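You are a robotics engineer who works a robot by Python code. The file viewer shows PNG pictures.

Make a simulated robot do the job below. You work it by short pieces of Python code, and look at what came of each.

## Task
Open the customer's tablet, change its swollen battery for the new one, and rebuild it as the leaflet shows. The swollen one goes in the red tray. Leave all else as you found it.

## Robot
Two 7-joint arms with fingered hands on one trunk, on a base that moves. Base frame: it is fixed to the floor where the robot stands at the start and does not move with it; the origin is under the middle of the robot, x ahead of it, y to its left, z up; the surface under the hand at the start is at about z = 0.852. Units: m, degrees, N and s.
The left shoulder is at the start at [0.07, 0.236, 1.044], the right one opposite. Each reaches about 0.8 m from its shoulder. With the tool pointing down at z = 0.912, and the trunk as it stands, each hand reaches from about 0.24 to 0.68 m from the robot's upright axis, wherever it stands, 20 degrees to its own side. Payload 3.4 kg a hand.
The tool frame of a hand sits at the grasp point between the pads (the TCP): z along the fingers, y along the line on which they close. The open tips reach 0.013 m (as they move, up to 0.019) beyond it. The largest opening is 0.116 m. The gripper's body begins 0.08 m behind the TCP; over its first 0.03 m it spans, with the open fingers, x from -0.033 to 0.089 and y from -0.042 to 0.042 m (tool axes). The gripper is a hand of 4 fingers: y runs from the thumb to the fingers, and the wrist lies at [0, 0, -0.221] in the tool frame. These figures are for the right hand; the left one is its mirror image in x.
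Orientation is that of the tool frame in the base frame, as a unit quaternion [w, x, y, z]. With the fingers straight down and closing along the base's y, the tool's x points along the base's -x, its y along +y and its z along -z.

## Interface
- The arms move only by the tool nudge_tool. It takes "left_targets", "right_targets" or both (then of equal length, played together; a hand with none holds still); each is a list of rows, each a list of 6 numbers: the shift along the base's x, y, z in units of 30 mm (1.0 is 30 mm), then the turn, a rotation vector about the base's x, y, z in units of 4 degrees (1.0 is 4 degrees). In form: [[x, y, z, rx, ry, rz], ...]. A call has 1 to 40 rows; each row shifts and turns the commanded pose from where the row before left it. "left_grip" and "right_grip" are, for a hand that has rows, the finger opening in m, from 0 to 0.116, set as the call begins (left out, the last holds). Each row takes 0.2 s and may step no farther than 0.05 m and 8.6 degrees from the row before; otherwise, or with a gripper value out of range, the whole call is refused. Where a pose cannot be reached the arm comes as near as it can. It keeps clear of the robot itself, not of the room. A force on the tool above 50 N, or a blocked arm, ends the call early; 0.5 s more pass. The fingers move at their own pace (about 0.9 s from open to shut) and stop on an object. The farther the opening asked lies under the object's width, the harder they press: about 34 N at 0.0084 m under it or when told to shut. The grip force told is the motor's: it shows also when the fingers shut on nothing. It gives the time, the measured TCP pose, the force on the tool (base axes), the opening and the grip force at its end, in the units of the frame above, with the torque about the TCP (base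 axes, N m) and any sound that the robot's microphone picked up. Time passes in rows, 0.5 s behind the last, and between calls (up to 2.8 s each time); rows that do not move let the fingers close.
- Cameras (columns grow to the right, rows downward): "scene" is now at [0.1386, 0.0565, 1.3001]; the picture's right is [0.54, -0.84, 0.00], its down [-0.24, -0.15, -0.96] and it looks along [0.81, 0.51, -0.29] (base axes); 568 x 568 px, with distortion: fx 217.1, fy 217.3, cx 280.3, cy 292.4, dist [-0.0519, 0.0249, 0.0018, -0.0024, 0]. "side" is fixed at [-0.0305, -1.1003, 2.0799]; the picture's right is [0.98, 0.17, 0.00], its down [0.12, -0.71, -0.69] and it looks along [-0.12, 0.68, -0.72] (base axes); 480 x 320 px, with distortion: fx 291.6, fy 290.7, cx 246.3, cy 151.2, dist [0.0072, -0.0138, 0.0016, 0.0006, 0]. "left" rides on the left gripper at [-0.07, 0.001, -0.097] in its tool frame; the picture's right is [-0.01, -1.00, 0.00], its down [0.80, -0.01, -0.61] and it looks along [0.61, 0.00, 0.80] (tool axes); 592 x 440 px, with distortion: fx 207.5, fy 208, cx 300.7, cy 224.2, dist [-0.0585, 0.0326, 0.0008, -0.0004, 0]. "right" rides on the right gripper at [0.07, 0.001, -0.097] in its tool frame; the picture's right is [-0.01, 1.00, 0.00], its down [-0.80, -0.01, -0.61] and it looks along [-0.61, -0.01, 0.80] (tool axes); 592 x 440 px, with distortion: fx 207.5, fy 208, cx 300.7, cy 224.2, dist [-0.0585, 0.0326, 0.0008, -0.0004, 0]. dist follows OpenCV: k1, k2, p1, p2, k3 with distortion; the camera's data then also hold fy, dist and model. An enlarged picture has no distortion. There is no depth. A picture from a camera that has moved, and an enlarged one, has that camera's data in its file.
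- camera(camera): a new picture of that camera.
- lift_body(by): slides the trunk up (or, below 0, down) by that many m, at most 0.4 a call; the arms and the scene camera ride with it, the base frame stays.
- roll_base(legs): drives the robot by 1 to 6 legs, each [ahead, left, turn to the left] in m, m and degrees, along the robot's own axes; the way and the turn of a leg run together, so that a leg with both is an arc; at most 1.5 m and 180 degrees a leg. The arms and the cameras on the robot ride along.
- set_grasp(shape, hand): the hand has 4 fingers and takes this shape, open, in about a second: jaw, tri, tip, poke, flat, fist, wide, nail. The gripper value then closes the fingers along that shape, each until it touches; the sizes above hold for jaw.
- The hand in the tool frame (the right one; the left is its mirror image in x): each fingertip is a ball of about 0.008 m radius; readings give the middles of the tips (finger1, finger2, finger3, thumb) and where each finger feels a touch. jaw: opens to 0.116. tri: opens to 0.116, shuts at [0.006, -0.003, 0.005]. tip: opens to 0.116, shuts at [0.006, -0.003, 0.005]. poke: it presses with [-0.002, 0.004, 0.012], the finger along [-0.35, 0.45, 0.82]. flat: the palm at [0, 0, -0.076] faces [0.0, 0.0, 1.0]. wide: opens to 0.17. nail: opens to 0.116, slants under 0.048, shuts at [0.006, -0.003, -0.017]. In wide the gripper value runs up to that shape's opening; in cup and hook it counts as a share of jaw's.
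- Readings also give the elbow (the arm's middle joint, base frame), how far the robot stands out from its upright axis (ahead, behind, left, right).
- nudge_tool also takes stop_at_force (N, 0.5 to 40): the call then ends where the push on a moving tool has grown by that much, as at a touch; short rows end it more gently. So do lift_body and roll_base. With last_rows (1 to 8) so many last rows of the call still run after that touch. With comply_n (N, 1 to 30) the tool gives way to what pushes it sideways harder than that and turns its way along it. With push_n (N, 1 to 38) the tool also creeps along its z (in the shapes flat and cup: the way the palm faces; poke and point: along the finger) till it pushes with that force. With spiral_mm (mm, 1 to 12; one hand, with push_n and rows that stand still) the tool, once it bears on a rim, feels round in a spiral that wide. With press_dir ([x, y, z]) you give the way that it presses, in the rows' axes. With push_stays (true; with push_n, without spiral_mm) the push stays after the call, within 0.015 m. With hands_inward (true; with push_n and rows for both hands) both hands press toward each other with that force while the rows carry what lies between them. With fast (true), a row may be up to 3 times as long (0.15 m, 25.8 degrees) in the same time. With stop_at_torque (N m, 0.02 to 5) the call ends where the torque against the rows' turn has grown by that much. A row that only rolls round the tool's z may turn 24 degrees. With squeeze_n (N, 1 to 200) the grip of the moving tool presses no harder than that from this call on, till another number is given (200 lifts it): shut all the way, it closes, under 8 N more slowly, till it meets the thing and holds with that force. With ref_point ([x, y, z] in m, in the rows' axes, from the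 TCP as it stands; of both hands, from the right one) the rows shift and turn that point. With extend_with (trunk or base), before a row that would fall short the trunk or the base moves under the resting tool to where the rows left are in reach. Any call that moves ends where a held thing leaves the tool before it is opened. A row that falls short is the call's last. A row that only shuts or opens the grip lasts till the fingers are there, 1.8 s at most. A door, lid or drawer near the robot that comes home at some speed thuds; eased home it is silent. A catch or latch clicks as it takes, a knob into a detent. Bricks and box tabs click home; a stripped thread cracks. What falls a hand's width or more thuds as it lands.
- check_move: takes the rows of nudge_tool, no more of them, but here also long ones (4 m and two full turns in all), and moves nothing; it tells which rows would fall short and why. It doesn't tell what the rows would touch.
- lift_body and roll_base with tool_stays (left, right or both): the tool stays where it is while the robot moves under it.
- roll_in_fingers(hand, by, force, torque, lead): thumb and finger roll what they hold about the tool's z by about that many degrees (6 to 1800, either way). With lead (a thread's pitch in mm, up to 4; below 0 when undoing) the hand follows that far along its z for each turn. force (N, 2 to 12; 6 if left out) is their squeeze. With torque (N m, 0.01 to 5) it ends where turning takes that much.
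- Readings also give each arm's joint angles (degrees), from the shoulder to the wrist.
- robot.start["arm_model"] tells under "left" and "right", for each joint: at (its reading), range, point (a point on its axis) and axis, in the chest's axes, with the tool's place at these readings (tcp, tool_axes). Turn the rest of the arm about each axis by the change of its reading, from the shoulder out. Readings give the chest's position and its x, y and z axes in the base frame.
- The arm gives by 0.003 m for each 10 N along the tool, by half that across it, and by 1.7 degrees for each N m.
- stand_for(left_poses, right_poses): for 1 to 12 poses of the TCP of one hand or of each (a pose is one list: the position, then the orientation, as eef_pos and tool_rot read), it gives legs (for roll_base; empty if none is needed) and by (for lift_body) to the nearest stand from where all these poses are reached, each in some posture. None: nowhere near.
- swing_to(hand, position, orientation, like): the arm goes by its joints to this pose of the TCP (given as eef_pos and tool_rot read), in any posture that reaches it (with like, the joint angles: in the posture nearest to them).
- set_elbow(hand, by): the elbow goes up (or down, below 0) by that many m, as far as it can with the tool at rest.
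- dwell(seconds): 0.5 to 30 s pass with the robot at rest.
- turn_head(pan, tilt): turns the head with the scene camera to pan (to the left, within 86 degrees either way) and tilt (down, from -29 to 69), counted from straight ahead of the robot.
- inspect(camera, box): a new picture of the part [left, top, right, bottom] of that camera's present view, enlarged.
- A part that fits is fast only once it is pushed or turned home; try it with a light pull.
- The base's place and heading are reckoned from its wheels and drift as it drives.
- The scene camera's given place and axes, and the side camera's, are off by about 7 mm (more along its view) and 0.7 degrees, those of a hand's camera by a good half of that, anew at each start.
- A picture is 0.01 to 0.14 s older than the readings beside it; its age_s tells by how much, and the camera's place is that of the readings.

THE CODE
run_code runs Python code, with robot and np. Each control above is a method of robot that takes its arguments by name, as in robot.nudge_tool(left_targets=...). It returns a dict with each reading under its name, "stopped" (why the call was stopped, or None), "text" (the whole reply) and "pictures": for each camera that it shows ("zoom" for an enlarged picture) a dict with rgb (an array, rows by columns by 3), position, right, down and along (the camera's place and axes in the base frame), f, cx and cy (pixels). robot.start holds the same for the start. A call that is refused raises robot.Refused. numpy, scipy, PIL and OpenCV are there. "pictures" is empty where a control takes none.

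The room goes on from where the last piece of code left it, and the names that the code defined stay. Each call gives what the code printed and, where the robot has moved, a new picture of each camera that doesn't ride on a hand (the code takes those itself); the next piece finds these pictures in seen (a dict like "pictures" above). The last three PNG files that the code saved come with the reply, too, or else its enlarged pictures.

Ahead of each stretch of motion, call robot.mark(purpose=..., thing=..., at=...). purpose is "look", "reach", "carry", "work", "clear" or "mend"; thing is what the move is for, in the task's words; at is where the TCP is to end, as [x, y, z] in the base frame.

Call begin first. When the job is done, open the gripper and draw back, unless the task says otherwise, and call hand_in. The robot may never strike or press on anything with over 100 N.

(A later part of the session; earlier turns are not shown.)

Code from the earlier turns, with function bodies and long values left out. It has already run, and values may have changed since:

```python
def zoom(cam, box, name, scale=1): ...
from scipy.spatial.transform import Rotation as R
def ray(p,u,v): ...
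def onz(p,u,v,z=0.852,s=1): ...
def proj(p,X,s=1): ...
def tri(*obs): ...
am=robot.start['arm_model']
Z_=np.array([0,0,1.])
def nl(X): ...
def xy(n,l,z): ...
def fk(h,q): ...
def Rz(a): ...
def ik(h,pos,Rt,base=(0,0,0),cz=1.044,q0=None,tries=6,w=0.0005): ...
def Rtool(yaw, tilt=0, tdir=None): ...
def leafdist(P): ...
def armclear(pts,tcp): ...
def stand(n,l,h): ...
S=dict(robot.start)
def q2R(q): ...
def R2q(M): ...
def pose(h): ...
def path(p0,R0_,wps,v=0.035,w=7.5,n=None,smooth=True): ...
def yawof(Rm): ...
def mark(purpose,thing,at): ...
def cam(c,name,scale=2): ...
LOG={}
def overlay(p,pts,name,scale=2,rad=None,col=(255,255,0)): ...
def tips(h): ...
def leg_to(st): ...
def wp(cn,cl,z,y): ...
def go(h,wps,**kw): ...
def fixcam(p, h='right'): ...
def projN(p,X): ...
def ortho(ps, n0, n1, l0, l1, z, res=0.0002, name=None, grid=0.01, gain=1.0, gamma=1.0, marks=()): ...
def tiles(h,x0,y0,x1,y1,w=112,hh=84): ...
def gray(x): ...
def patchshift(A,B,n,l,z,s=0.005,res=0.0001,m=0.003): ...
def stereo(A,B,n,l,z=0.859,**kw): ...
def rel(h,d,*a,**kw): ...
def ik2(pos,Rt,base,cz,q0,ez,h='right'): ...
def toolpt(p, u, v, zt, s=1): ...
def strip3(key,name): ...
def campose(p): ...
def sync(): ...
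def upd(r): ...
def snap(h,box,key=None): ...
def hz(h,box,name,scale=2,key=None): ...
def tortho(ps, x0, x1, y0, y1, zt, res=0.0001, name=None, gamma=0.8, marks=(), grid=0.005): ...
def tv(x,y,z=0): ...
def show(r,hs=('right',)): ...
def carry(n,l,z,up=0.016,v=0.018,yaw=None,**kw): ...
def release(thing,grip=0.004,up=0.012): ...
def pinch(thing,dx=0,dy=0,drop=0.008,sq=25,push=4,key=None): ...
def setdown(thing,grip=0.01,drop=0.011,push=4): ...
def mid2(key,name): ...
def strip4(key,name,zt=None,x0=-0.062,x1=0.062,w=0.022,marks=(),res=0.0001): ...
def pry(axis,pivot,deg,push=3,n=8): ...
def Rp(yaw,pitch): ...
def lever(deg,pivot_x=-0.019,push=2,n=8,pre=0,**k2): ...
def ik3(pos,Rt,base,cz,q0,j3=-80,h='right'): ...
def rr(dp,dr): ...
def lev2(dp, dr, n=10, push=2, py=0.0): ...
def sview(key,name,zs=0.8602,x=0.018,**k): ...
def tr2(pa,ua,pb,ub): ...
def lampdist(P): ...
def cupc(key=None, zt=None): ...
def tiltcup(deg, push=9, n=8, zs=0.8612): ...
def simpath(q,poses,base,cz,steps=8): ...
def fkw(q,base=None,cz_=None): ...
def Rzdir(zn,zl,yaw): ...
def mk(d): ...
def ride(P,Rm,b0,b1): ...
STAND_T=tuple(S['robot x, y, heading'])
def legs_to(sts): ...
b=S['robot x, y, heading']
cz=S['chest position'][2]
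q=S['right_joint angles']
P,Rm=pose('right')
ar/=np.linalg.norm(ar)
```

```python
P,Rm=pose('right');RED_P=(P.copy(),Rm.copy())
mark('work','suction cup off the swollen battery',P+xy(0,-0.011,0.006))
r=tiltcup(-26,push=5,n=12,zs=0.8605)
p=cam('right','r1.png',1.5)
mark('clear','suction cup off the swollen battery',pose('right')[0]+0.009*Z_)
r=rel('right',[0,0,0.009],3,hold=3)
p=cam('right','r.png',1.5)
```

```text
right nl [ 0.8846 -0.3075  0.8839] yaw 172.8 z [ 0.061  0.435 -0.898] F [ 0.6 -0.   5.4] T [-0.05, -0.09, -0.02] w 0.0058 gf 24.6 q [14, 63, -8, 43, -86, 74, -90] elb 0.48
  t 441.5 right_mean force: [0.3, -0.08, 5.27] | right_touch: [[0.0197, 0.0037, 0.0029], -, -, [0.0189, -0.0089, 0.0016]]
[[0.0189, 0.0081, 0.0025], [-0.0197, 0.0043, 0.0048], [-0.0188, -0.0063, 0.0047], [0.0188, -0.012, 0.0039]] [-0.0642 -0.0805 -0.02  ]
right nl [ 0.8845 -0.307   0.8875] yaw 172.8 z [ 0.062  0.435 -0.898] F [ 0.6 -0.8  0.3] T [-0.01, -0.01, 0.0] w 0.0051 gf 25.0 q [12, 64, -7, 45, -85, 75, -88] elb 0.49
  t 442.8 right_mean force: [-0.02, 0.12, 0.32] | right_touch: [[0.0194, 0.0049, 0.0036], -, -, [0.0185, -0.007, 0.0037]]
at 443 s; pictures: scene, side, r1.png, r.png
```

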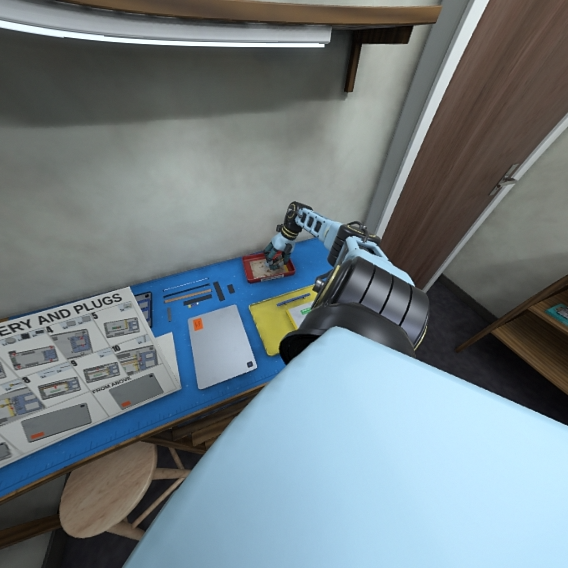

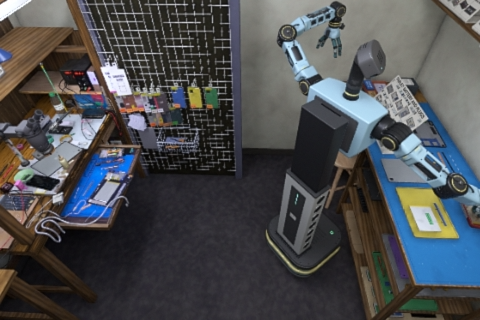

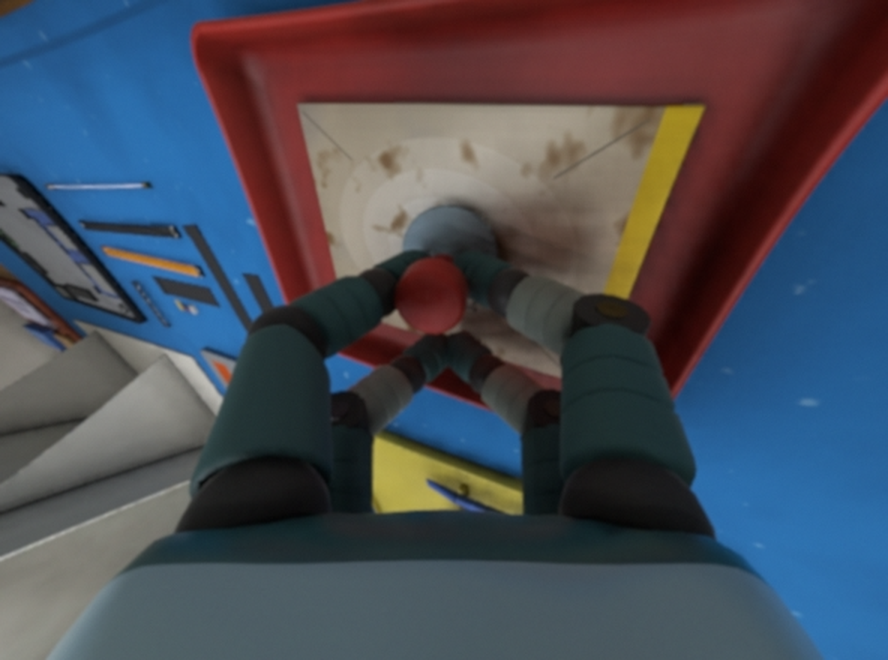

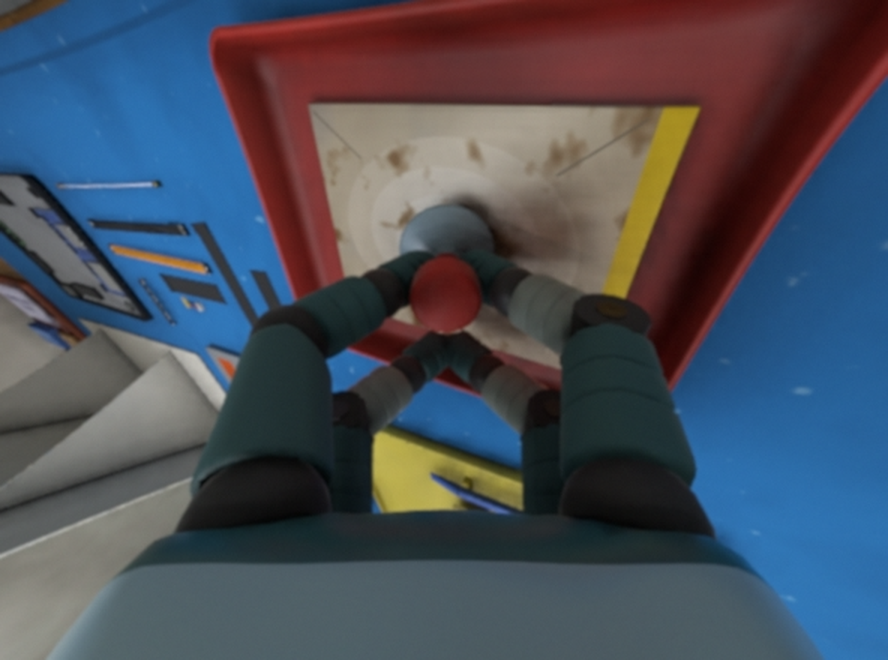

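```python
q=S['right_joint angles'];P,Rm=pose('right')
w1=(xy(0.88,-0.303,0.935),Rtool(168,8,90))
for ys in((130,60,0),(220,300,360)):
    print(ys)
    qq=simpath(q,[w1,wp(0.82,-0.31,0.96,ys[0]),wp(0.70,-0.325,0.965,ys[1]),wp(0.635,-0.335,0.94,ys[2]),wp(0.635,-0.335,0.89,ys[2])],b,cz)
print([k for k in LOG.keys()])
```

```text
(130, 60, 0)
   [ 0.88  -0.303  0.935] yaw 168 err 0.000 [ 17.  71. -16.  62. -99.  82. -62.] clr 0.445 lamp 0.354 elbow [ 0.58 -0.39  1.19]
   [ 0.807 -0.296  0.96 ] yaw 130 err 0.000 [ -3. 105. -28.  93. -75.  59.  -7.] clr 0.395 lamp 0.273 elbow [ 0.57 -0.42  1.33]
   [ 0.709 -0.308  0.965] yaw 60 err 0.000 [ -2. 128. -48. 118. -62.  35.  64.] clr 0.392 lamp 0.264 elbow [ 0.54 -0.39  1.43]
   [ 0.654 -0.334  0.94 ] yaw 0 err 0.000 [-14. 137. -54. 126. -47.  15. 110.] clr 0.398 lamp 0.249 elbow [ 0.56 -0.35  1.45]
   [ 0.654 -0.334  0.89 ] yaw 0 err 0.000 [-29. 131. -47. 121. -49.   7. 114.] clr 0.421 lamp 0.219 elbow [ 0.59 -0.34  1.41]
(220, 300, 360)
   [ 0.88  -0.303  0.935] yaw 168 err 0.000 [ 17.  71. -16.  62. -99.  82. -62.] clr 0.445 lamp 0.354 elbow [ 0.58 -0.39  1.19]
   [ 0.806 -0.323  0.96 ] yaw 220 err 0.000 [   1.  107.  -36.   91.  -71.   57. -102.] clr 0.421 lamp 0.274 elbow [ 0.56 -0.42  1.34]
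   [ 0.711 -0.341  0.965] yaw 300 err 0.046 [  60.  116.  -87.  116.  -90.   63. -171.] clr 0.421 lamp 0.274 elbow [ 0.48 -0.48  1.32]
   [ 0.654 -0.334  0.94 ] yaw 0 err 0.324 [ -29.  146.  -51.  126. -163.  -11. -127.] clr 0.406 lamp 0.224 elbow [ 0.58 -0.29  1.45]
   [ 0.654 -0.334  0.89 ] yaw 0 err 0.000 [ -37.  136.  -45.  121. -163.   -5. -128.] clr 0.421 lamp 0.207 elbow [ 0.61 -0.31  1.41]
['cup1', 'cup2', 'cup3', 'cup4', 'h1', 'h2', 'cup5', 'h3', 'c1', 'c2', 'cup6', 'o1', 'o1z', 't0', 'b1', 't1', 'b2', 'b3', 'b4', 'b5', 'b6', 'b7', 'b8', 'b9', 'x1', 'x1f', 't2', 't3', 'x2', 'x3', 'x4', 'x5', 'x6', 'x7', 'f1', 'f2', 'f3', 'f4', 'g1', 'f5', 'g2', 'g3', 'g4', 'l1', 'l2', 'l3', 'l4', 'l5', 'l6', 'l7', 'l8', 'l9', 'l10', 'l11', 'l12', 'l13', 'l14', 'l15', 'l16', 'l17', 'l18', 't4', 's1', 's2', 's3', 's4', 's5', 's6', 's7', 's8', 's9', 's10', 's11', 's12', 's12m', 's13', 's14', 's15', 's15m', 's16m', 's16', 's17m', 's18', 's18m', 's19', 's20', 's21', 'n1', 'n2', 'n2m', 'n3', 'n3m', 'n4', 'n4m', 'n5', 'n6m', 'n7', 'k1', 'k2', 'k2m', 'k3m', 'k4', 'k4m', 'k5', 'k6', 'k6m', 'k7', 'k7m', 'k8', 'k8m', 'k9', 'k9m', 'k10', 'k10z', 'k11', 'k11z', 'k12', 'k12z', 'k13', 'k13z', 'k14', 'k14z', 'k15', 'k15z', 'k16', 'k17', 'k18', 'k19', 'k20', 'k21', 'k22', 'k23', 'k24', 'B1', 'cup7', 'cup8', 'cup9', 'cup10', 'cup11', 'cup12', 'cup13', 'B2', 'B3']
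at 443 s; pictures: none, as the robot has not moved
```

```python
wps=[w1,wp(0.82,-0.31,0.96,130),wp(0.70,-0.325,0.965,60),wp(0.635,-0.335,0.94,0)]
rows=path(*pose('right'),wps,0.035,7.5,None,True);print(len(rows))
r=robot.check_move(right_targets=rows);print(r['text'])
r=robot.check_move(right_targets=rows+[[0,0,-0.05/0.03,0,0,0]]);print(r['text'])
import inspect as _I
```

```text
29
every row is in reach
right fingertips at the last pose, as now bent (base frame): [[0.68, -0.214, 0.939], [0.718, -0.214, 0.937], [0.72, -0.224, 0.938], [0.683, -0.234, 0.939]]
every row is in reach
right fingertips at the last pose, as now bent (base frame): [[0.68, -0.214, 0.889], [0.718, -0.214, 0.887], [0.72, -0.224, 0.888], [0.683, -0.234, 0.889]]
at 443 s; pictures: scene, side
```

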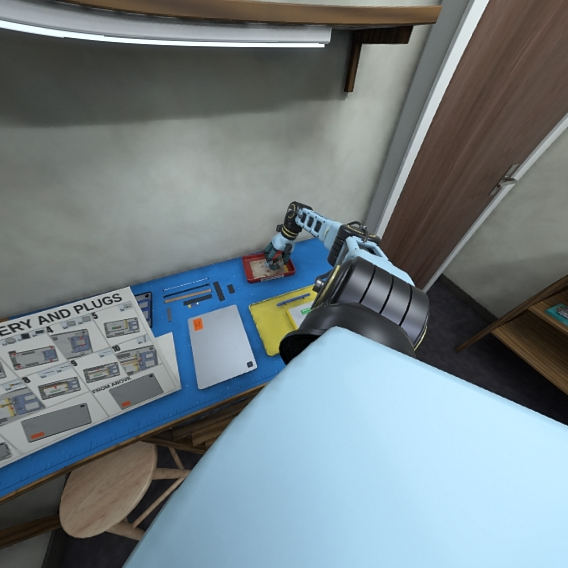

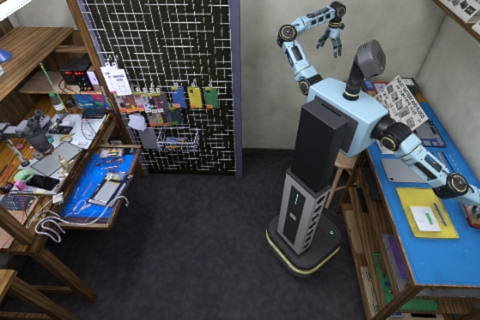

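```python
mark('reach','new battery, with the suction cup',wps[-1][0])
r=go('right',wps)
p=cam('right','r.png',2);p['pose']=campose(p) if 'campose' in globals() else None;LOG['nb1']=p
ortho([p],0.55,0.76,-0.46,-0.2,0.862,0.0003,'o.png',gamma=0.8)
```

```text
right nl [ 0.6549 -0.3357  0.9426] yaw 0.0 z [ 0.004 -0.003 -1.   ] F [0.4 0.6 0.1] T [0.0, -0.02, 0.01] w 0.005 gf 25.1 q [-15, 138, -54, 125, -39, 13, 102] elb 0.56
  t 449.1 right_touch: [[0.0192, 0.0055, 0.0032], -, -, [0.0193, -0.0074, 0.0024]]
at 449 s; pictures: scene, side, r.png, o.png
```

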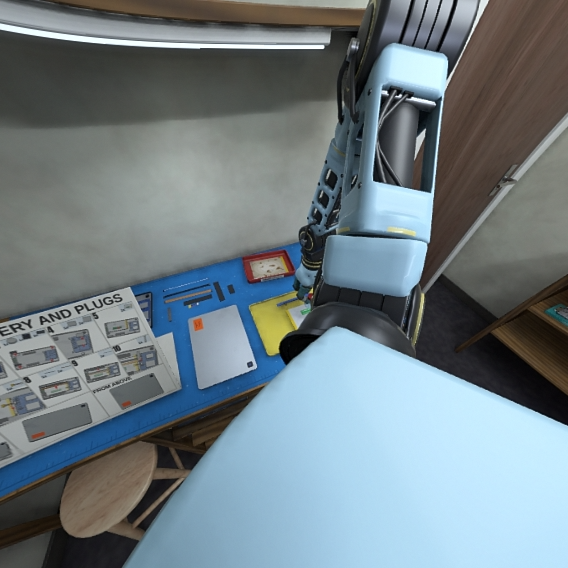

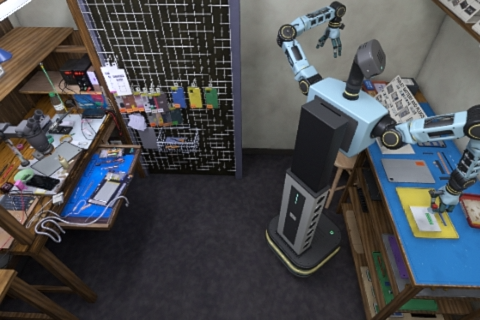

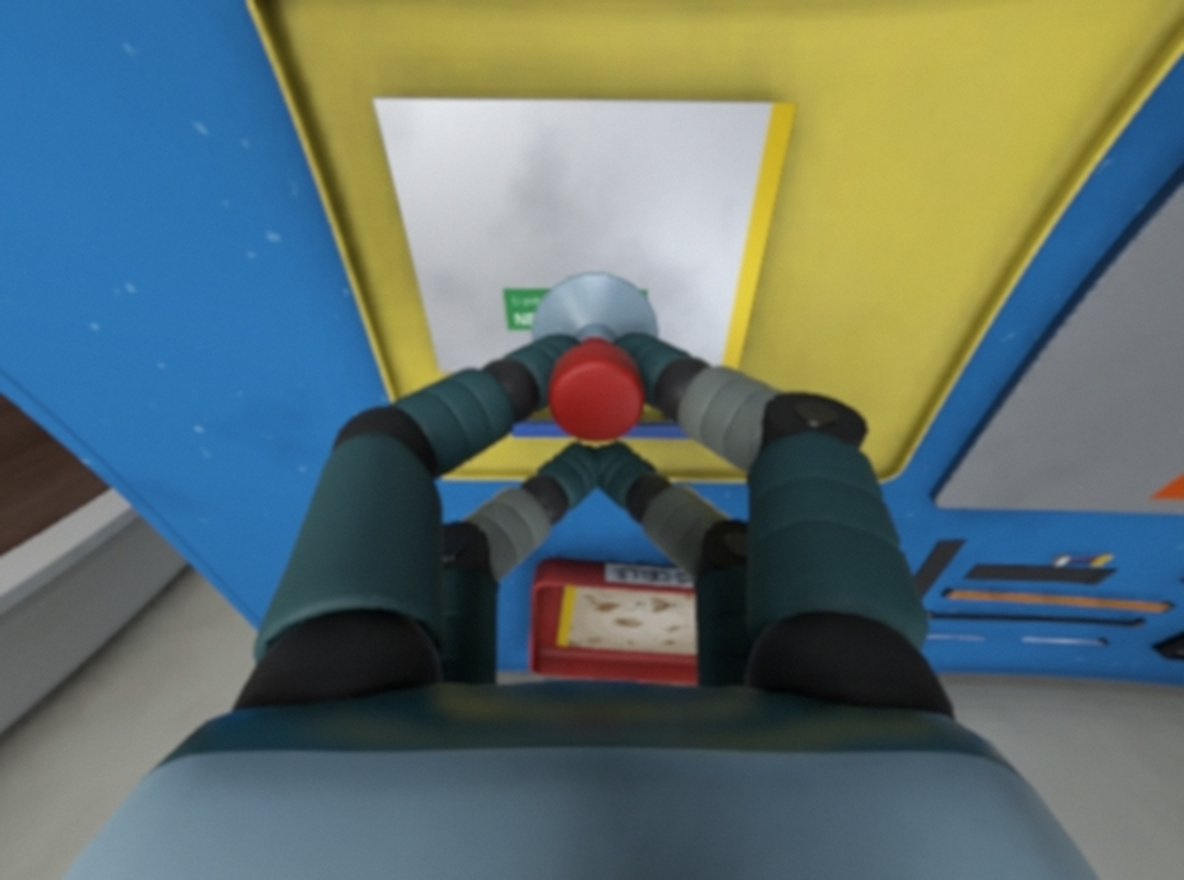

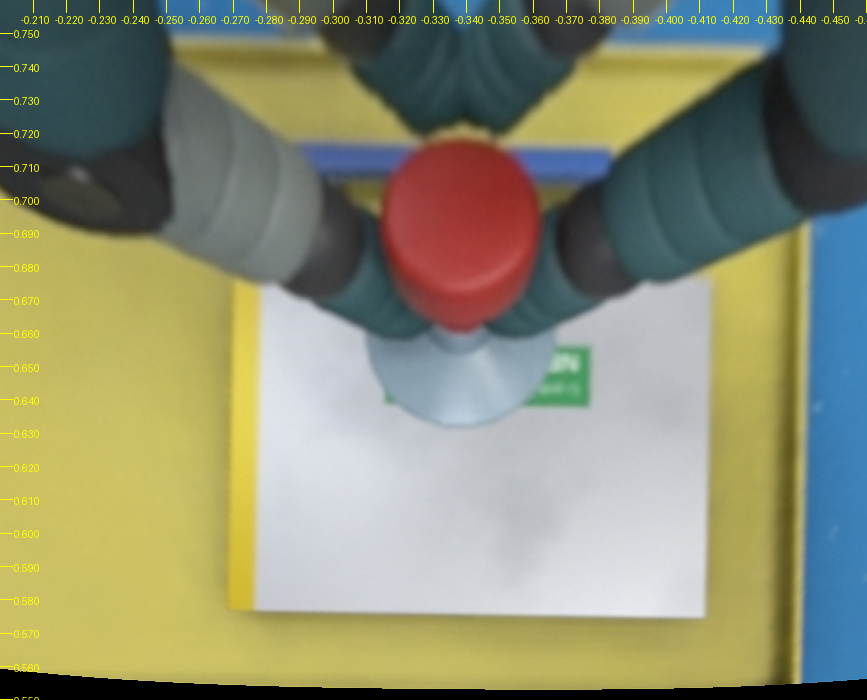

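```python
t=wp(0.625,-0.3406,0.898,-1.0)
mark('reach','new battery, with the suction cup',t[0]-0.009*Z_)
r=go('right',[t],v=0.018)
p=cam('right','r1.png',1.5);p['pose']=campose(p);LOG['nb2']=p
r=rel('right',[0,0,-0.018],10,stop_at_force=2)
p=cam('right','r.png',1.5)
```

```text
right nl [ 0.6448 -0.3387  0.8983] yaw 359.1 z [ 0.004  0.006 -1.   ] F [ 0.8 -0.1  0.1] T [0.04, 0.02, -0.03] w 0.005 gf 25.0 q [-26, 132, -51, 122, -39, 5, 103] elb 0.53
  t 450.2 right_touch: [[0.0195, 0.0045, 0.0027], -, -, [0.0188, -0.0077, 0.003]]
right nl [ 0.6459 -0.3389  0.8863] yaw 359.1 z [ 0.002  0.006 -1.   ] F [ 0.3 -0.2 -0.4] T [-0.01, 0.02, -0.02] w 0.005 gf 25.0 q [-29, 131, -49, 121, -39, 4, 103] elb 0.53
  t 452.3 right_touch: [[0.0187, 0.0048, 0.003], -, -, [0.0188, -0.0071, 0.0027]] | stopped in row 8 (right hand): the force on the tool changed by as much as was asked
at 452 s; pictures: scene, side, r1.png, r.png
```

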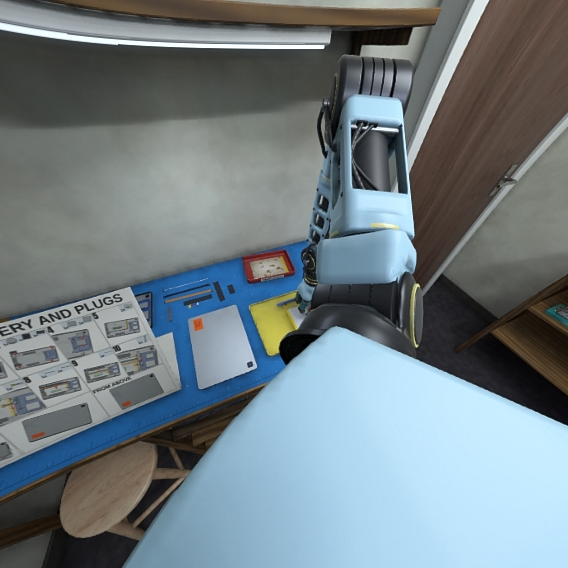

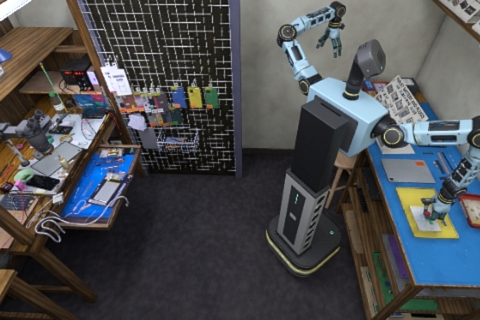

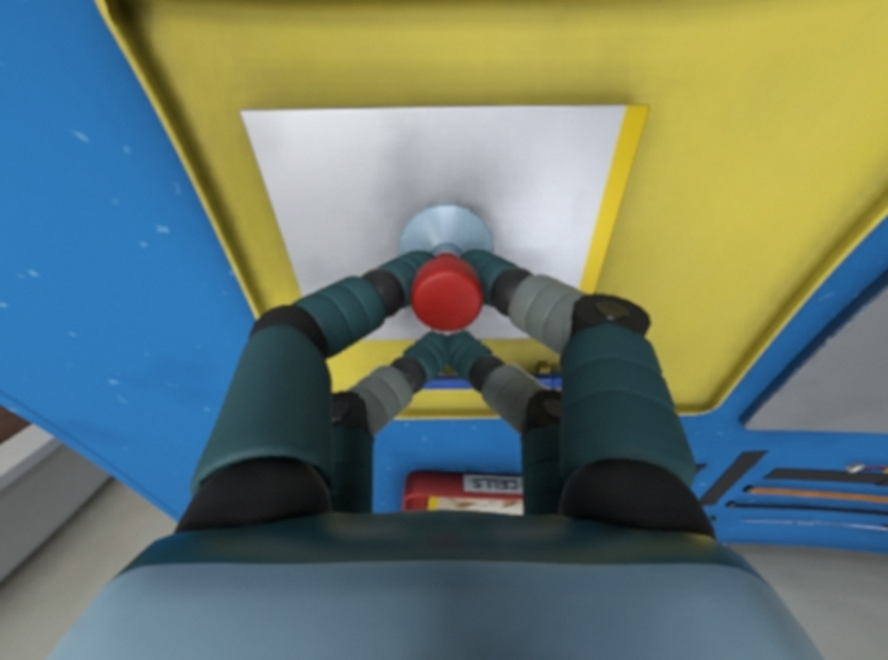

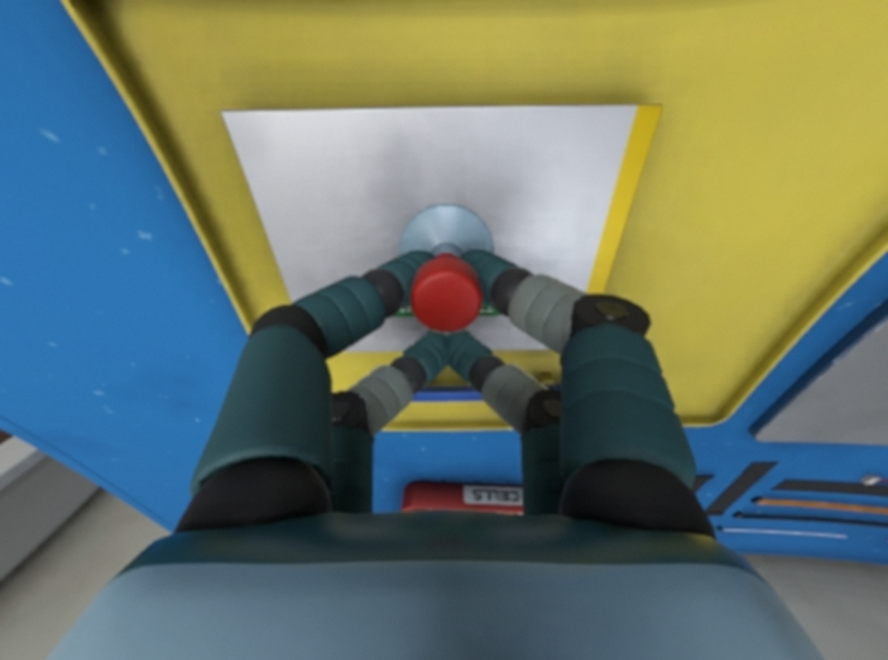

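```python
P,Rm=pose('right')
mark('work','suction cup onto the new battery',P-0.002*Z_)
r=upd(robot.nudge_tool(right_targets=[[0]*6]*5,push_n=8));show(r)
NEW_P=pose('right')
mark('carry','new battery',P+0.035*Z_)
r=rel('right',[0,0,0.038],6,hold=3)
p=cam('right','r.png',2);p['pose']=campose(p);LOG['nb3']=p
```

```text
right nl [ 0.643  -0.3389  0.8867] yaw 359.1 z [ 0.002  0.006 -1.   ] F [ 1.2 -1.4  8.2] T [-0.02, 0.14, 0.03] w 0.0052 gf 25.4 q [-30, 130, -48, 121, -39, 4, 103] elb 0.52
  t 453.5 right_mean force: [0.76, -1.3, 5.93] | right_touch: [[0.019, 0.0047, 0.0036], -, -, [0.0184, -0.0072, 0.0022]]
right nl [ 0.6444 -0.3377  0.923 ] yaw 359.2 z [ 0.004  0.006 -1.   ] F [-0.8  0.2 -2.1] T [0.04, 0.02, -0.03] w 0.0051 gf 25.3 q [-20, 135, -54, 125, -38, 8, 101] elb 0.55
  t 455.4 right_mean force: [-0.11, 0.0, -1.23] | right_touch: [[0.0186, 0.0057, 0.003], -, -, [0.0191, -0.0071, 0.0029]]
at 455 s; pictures: scene, side, r.png
```

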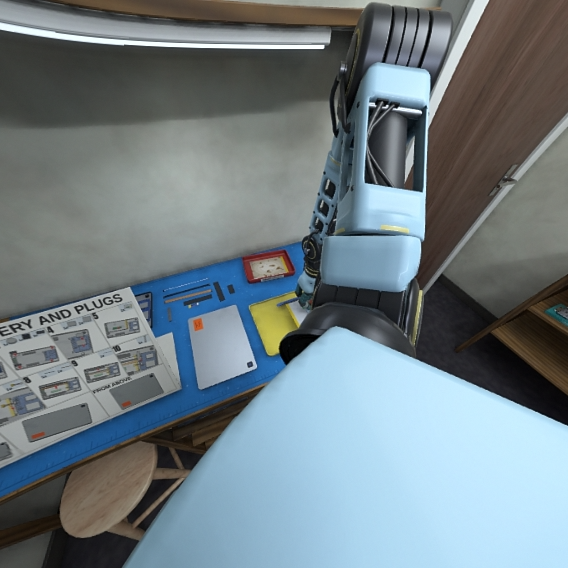

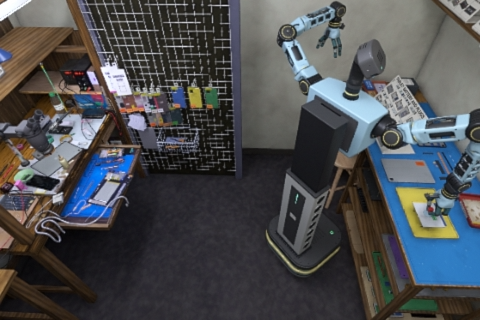

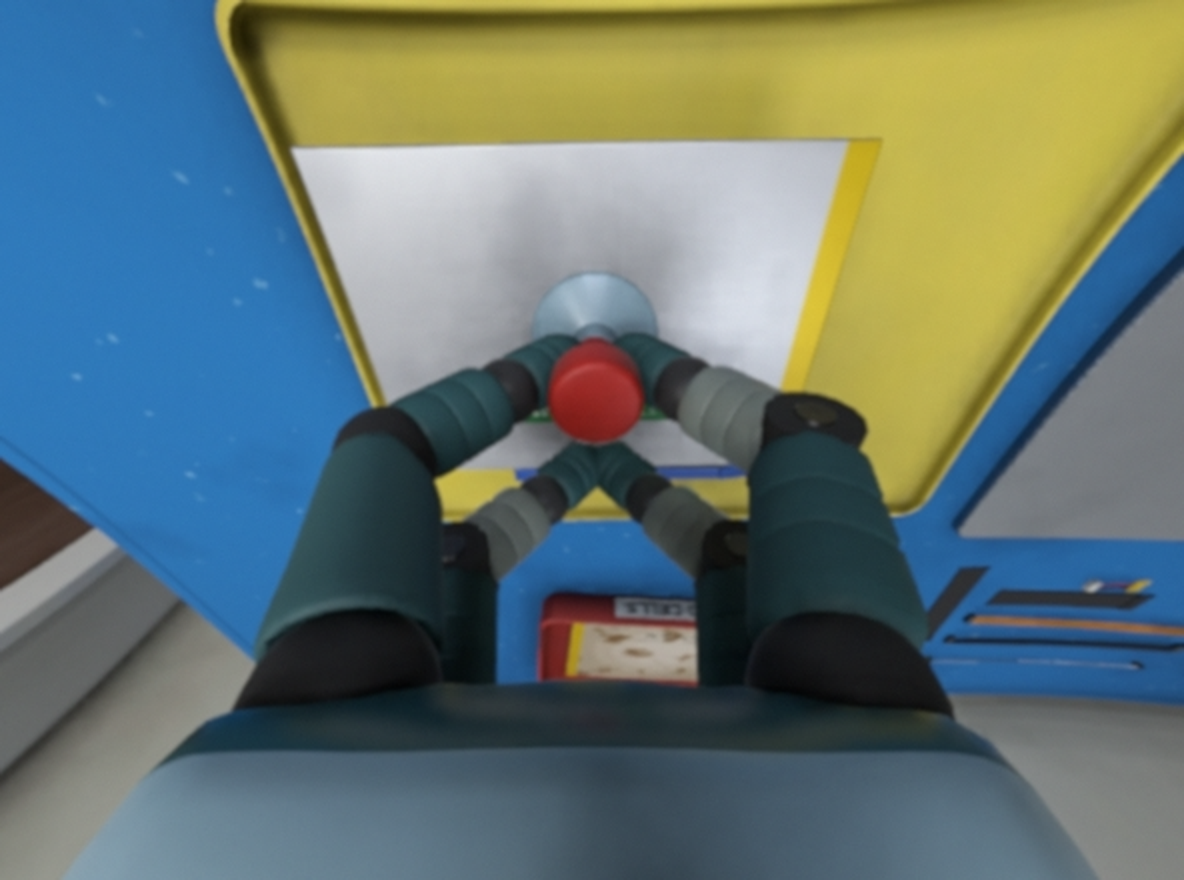

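```python
b=S['robot x, y, heading'];cz=S['chest position'][2];q=S['right_joint angles'];print(b,cz)
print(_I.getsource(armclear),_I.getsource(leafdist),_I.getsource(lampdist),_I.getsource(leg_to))
tgt=wp(0.885,0.295,0.925,178)
Pr,Rr=ride(tgt[0],tgt[1],STAND_T,b);print(nl(Pr),yawof(Rr))
wps=[wp(0.66,-0.338,0.945,15),wp(0.73,-0.35,0.95,65),(Pr,Rr)]
qq=simpath(q,wps,b,cz)
def drivecheck(qq,sts,cz,b0):
    prev=np.array(b0)
    for s_ in sts:
        for u in np.linspace(0,1,5)[1:]:
            bb=prev+(np.array(s_)-prev)*u;B=Rz(bb[2]);p,Rm,pts=fk('right',qq);pts=(B@pts.T).T+[bb[0],bb[1],cz];P=B@p+[bb[0],bb[1],cz]
            print(nl(P).round(3),'clr %.3f lamp %.3f'%(armclear(pts,P),lampdist(pts[3])),nl(pts[3]).round(2))
        prev=np.array(s_)
drivecheck(qq,[stand(0.195,-0.015,86),STAND_T],cz,b)
```

```text
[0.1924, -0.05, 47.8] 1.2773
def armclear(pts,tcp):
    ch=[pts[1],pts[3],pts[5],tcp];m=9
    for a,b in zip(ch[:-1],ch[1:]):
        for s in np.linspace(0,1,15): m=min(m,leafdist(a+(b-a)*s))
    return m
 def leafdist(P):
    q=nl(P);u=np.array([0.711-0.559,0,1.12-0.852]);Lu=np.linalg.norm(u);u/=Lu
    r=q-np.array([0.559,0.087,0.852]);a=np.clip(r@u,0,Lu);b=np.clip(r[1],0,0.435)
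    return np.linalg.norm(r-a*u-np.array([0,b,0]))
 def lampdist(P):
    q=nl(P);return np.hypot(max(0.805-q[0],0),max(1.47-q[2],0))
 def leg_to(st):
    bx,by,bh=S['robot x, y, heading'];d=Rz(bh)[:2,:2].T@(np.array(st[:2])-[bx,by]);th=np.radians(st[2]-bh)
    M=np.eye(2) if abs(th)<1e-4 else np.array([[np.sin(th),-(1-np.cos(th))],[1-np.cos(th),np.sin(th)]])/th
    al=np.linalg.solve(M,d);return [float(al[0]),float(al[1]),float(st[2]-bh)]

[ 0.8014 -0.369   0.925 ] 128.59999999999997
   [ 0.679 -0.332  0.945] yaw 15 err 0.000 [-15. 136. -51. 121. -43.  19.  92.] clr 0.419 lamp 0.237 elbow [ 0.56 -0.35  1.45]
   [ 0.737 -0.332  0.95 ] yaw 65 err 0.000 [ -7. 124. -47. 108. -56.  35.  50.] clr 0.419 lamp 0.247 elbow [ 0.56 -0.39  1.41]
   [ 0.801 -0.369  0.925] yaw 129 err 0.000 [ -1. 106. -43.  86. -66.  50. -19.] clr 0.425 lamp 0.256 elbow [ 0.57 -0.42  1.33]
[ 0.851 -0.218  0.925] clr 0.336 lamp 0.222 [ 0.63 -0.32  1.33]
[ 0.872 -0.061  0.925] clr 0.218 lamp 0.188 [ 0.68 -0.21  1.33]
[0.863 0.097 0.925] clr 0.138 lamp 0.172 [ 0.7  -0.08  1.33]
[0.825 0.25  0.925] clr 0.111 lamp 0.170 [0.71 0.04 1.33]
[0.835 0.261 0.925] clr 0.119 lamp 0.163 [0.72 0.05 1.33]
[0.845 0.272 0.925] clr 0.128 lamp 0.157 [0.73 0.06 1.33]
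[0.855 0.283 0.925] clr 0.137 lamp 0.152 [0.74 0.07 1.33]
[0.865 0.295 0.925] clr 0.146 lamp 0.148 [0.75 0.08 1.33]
at 455 s; pictures: none, as the robot has not moved
```

```python
mark('carry','new battery to the tablet',tgt[0])
r=go('right',wps,v=0.03,w=6.5)
q=S['right_joint angles'];drivecheck(q,[stand(0.195,-0.015,86),STAND_T],S['chest position'][2],b)
print(legs_to([stand(0.195,-0.015,86),STAND_T]))
```

```text
right nl [ 0.8008 -0.3679  0.9241] yaw 127.9 z [ 0.    -0.002 -1.   ] F [-0.3 -0.5 -1. ] T [0.0, -0.01, 0.02] w 0.005 gf 25.3 q [0, 105, -44, 85, -65, 49, -19] elb 0.57
  t 460.5 right_touch: [[0.0189, 0.0052, 0.0025], -, -, [0.0183, -0.0068, 0.003]]
[ 0.851 -0.222  0.924] clr 0.339 lamp 0.223 [ 0.63 -0.32  1.33]
[ 0.872 -0.064  0.924] clr 0.221 lamp 0.188 [ 0.68 -0.21  1.33]
[0.864 0.094 0.924] clr 0.139 lamp 0.172 [ 0.7  -0.09  1.33]
[0.827 0.247 0.924] clr 0.111 lamp 0.169 [0.71 0.04 1.33]
[0.837 0.258 0.924] clr 0.120 lamp 0.163 [0.72 0.05 1.33]
[0.847 0.269 0.924] clr 0.129 lamp 0.157 [0.73 0.06 1.33]
[0.857 0.281 0.924] clr 0.138 lamp 0.152 [0.74 0.07 1.33]
[0.868 0.292 0.924] clr 0.146 lamp 0.147 [0.75 0.08 1.33]
[[0.06662681109601755, 0.019494605203868733, 47.7], [0.02900245042737174, -0.04689561808587795, 1.7000000000000028]]
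at 460 s; pictures: scene, side
```

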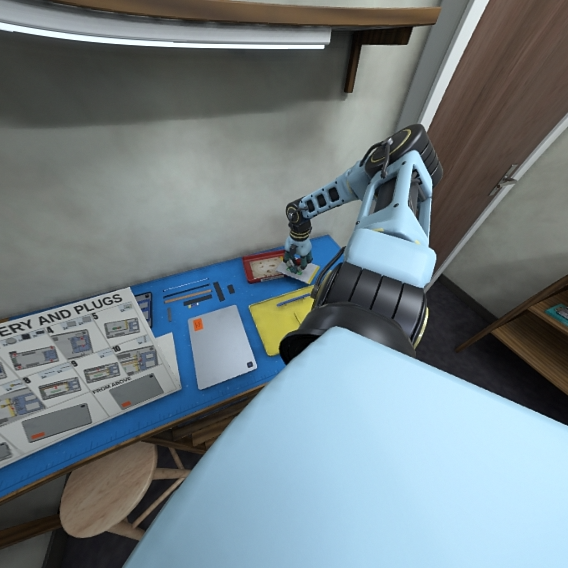

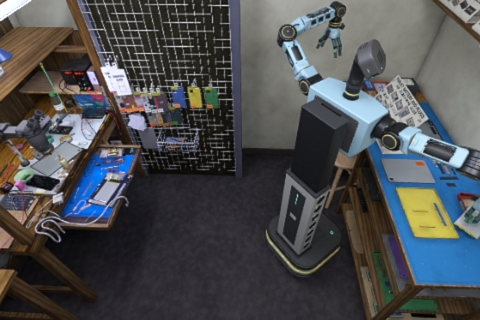

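```python
r=upd(robot.roll_base(legs=legs_to([stand(0.195,-0.015,86),STAND_T])));show(r)
print(S['robot x, y, heading'],S['chest position'])
p=cam('right','r.png',2);p['pose']=campose(p);LOG['nb4']=p
```

```text
right nl [0.8678 0.2949 0.923 ] yaw 177.8 z [ 0.003 -0.    -1.   ] F [-0.5  0.6 -0.6] T [-0.01, 0.03, 0.01] w 0.005 gf 24.9 q [0, 105, -44, 85, -65, 49, -19] elb 0.22
  t 464.5 right_touch: [[0.0194, 0.0045, 0.0035], -, -, [0.019, -0.0067, 0.003]]
[0.2386, 0.0537, 97.1] [0.2352, 0.0552, 1.2767]
at 465 s; pictures: scene, side, r.png
```

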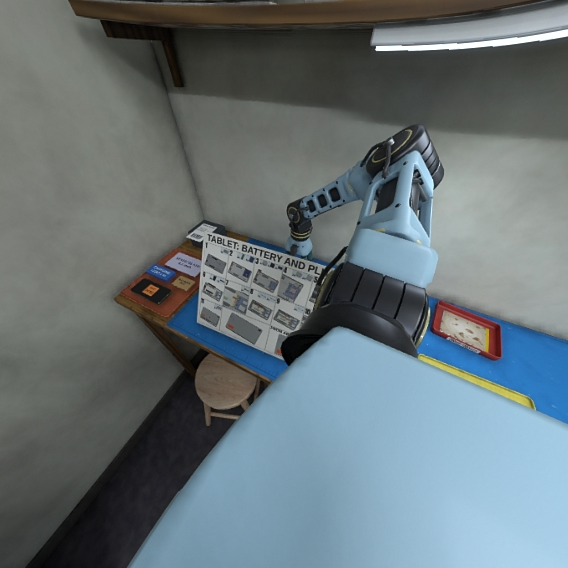

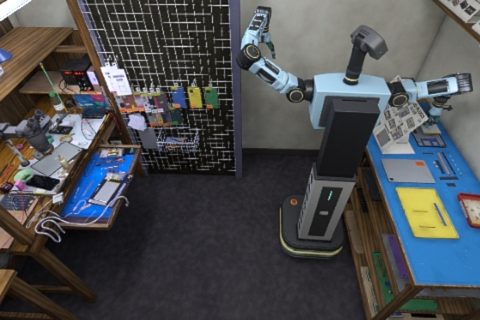

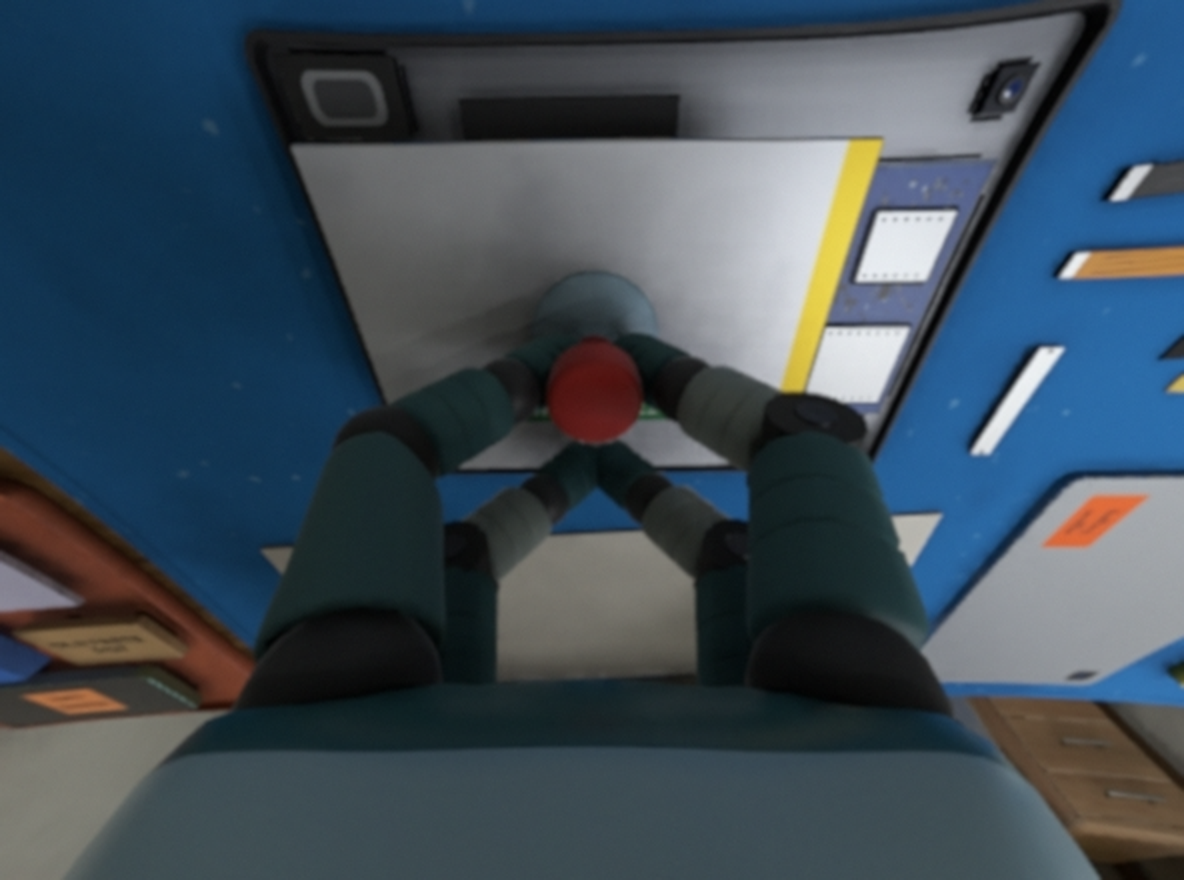

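```python
def info(k):
    v=LOG[k];v=v if isinstance(v,list) else [v]
    p=v[0];ps=p.get('pose')
    print(k,len(v),p['rgb'].shape,None if ps is None else (nl(ps[0]).round(4),round(yawof(ps[1]),2)))
for k in ['t0','B1','cup11','cup12','cup13','B2','B3','k24']: info(k)
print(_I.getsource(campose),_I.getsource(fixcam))
LOG['nb4t']=tiles('right',100,0,592,260,168,126)
print(len(LOG['nb4t']))
ortho(LOG['nb4t'],0.80,0.98,0.14,0.42,0.859,0.0002,'o1.png',gamma=0.7)
ortho(LOG['B2'] if isinstance(LOG['B2'],list) else [LOG['B2']],0.80,0.98,0.14,0.42,0.859,0.0002,'o2.png',gamma=0.7)
ortho(LOG['B1'] if isinstance(LOG['B1'],list) else [LOG['B1']],0.80,0.98,0.14,0.42,0.859,0.0002,'o3.png',gamma=0.7)
```

```text
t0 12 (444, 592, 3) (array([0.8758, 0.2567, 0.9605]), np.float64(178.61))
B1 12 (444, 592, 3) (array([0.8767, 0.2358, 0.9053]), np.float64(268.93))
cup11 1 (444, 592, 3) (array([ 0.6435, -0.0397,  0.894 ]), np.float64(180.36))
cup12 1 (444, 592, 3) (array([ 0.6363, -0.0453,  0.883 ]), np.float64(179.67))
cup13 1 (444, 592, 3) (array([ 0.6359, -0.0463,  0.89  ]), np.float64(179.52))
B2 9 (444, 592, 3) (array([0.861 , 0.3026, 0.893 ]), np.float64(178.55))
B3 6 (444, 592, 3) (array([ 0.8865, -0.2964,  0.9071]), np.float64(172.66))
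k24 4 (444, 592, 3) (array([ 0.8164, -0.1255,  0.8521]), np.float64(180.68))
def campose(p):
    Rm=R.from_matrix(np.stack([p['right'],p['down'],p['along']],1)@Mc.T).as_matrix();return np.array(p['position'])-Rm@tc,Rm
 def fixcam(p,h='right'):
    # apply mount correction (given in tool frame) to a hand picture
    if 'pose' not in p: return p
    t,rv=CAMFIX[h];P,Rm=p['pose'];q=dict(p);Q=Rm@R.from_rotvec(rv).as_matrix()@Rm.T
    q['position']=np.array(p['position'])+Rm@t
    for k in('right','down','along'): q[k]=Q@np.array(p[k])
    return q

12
at 465 s; pictures: o1.png, o2.png, o3.png
```

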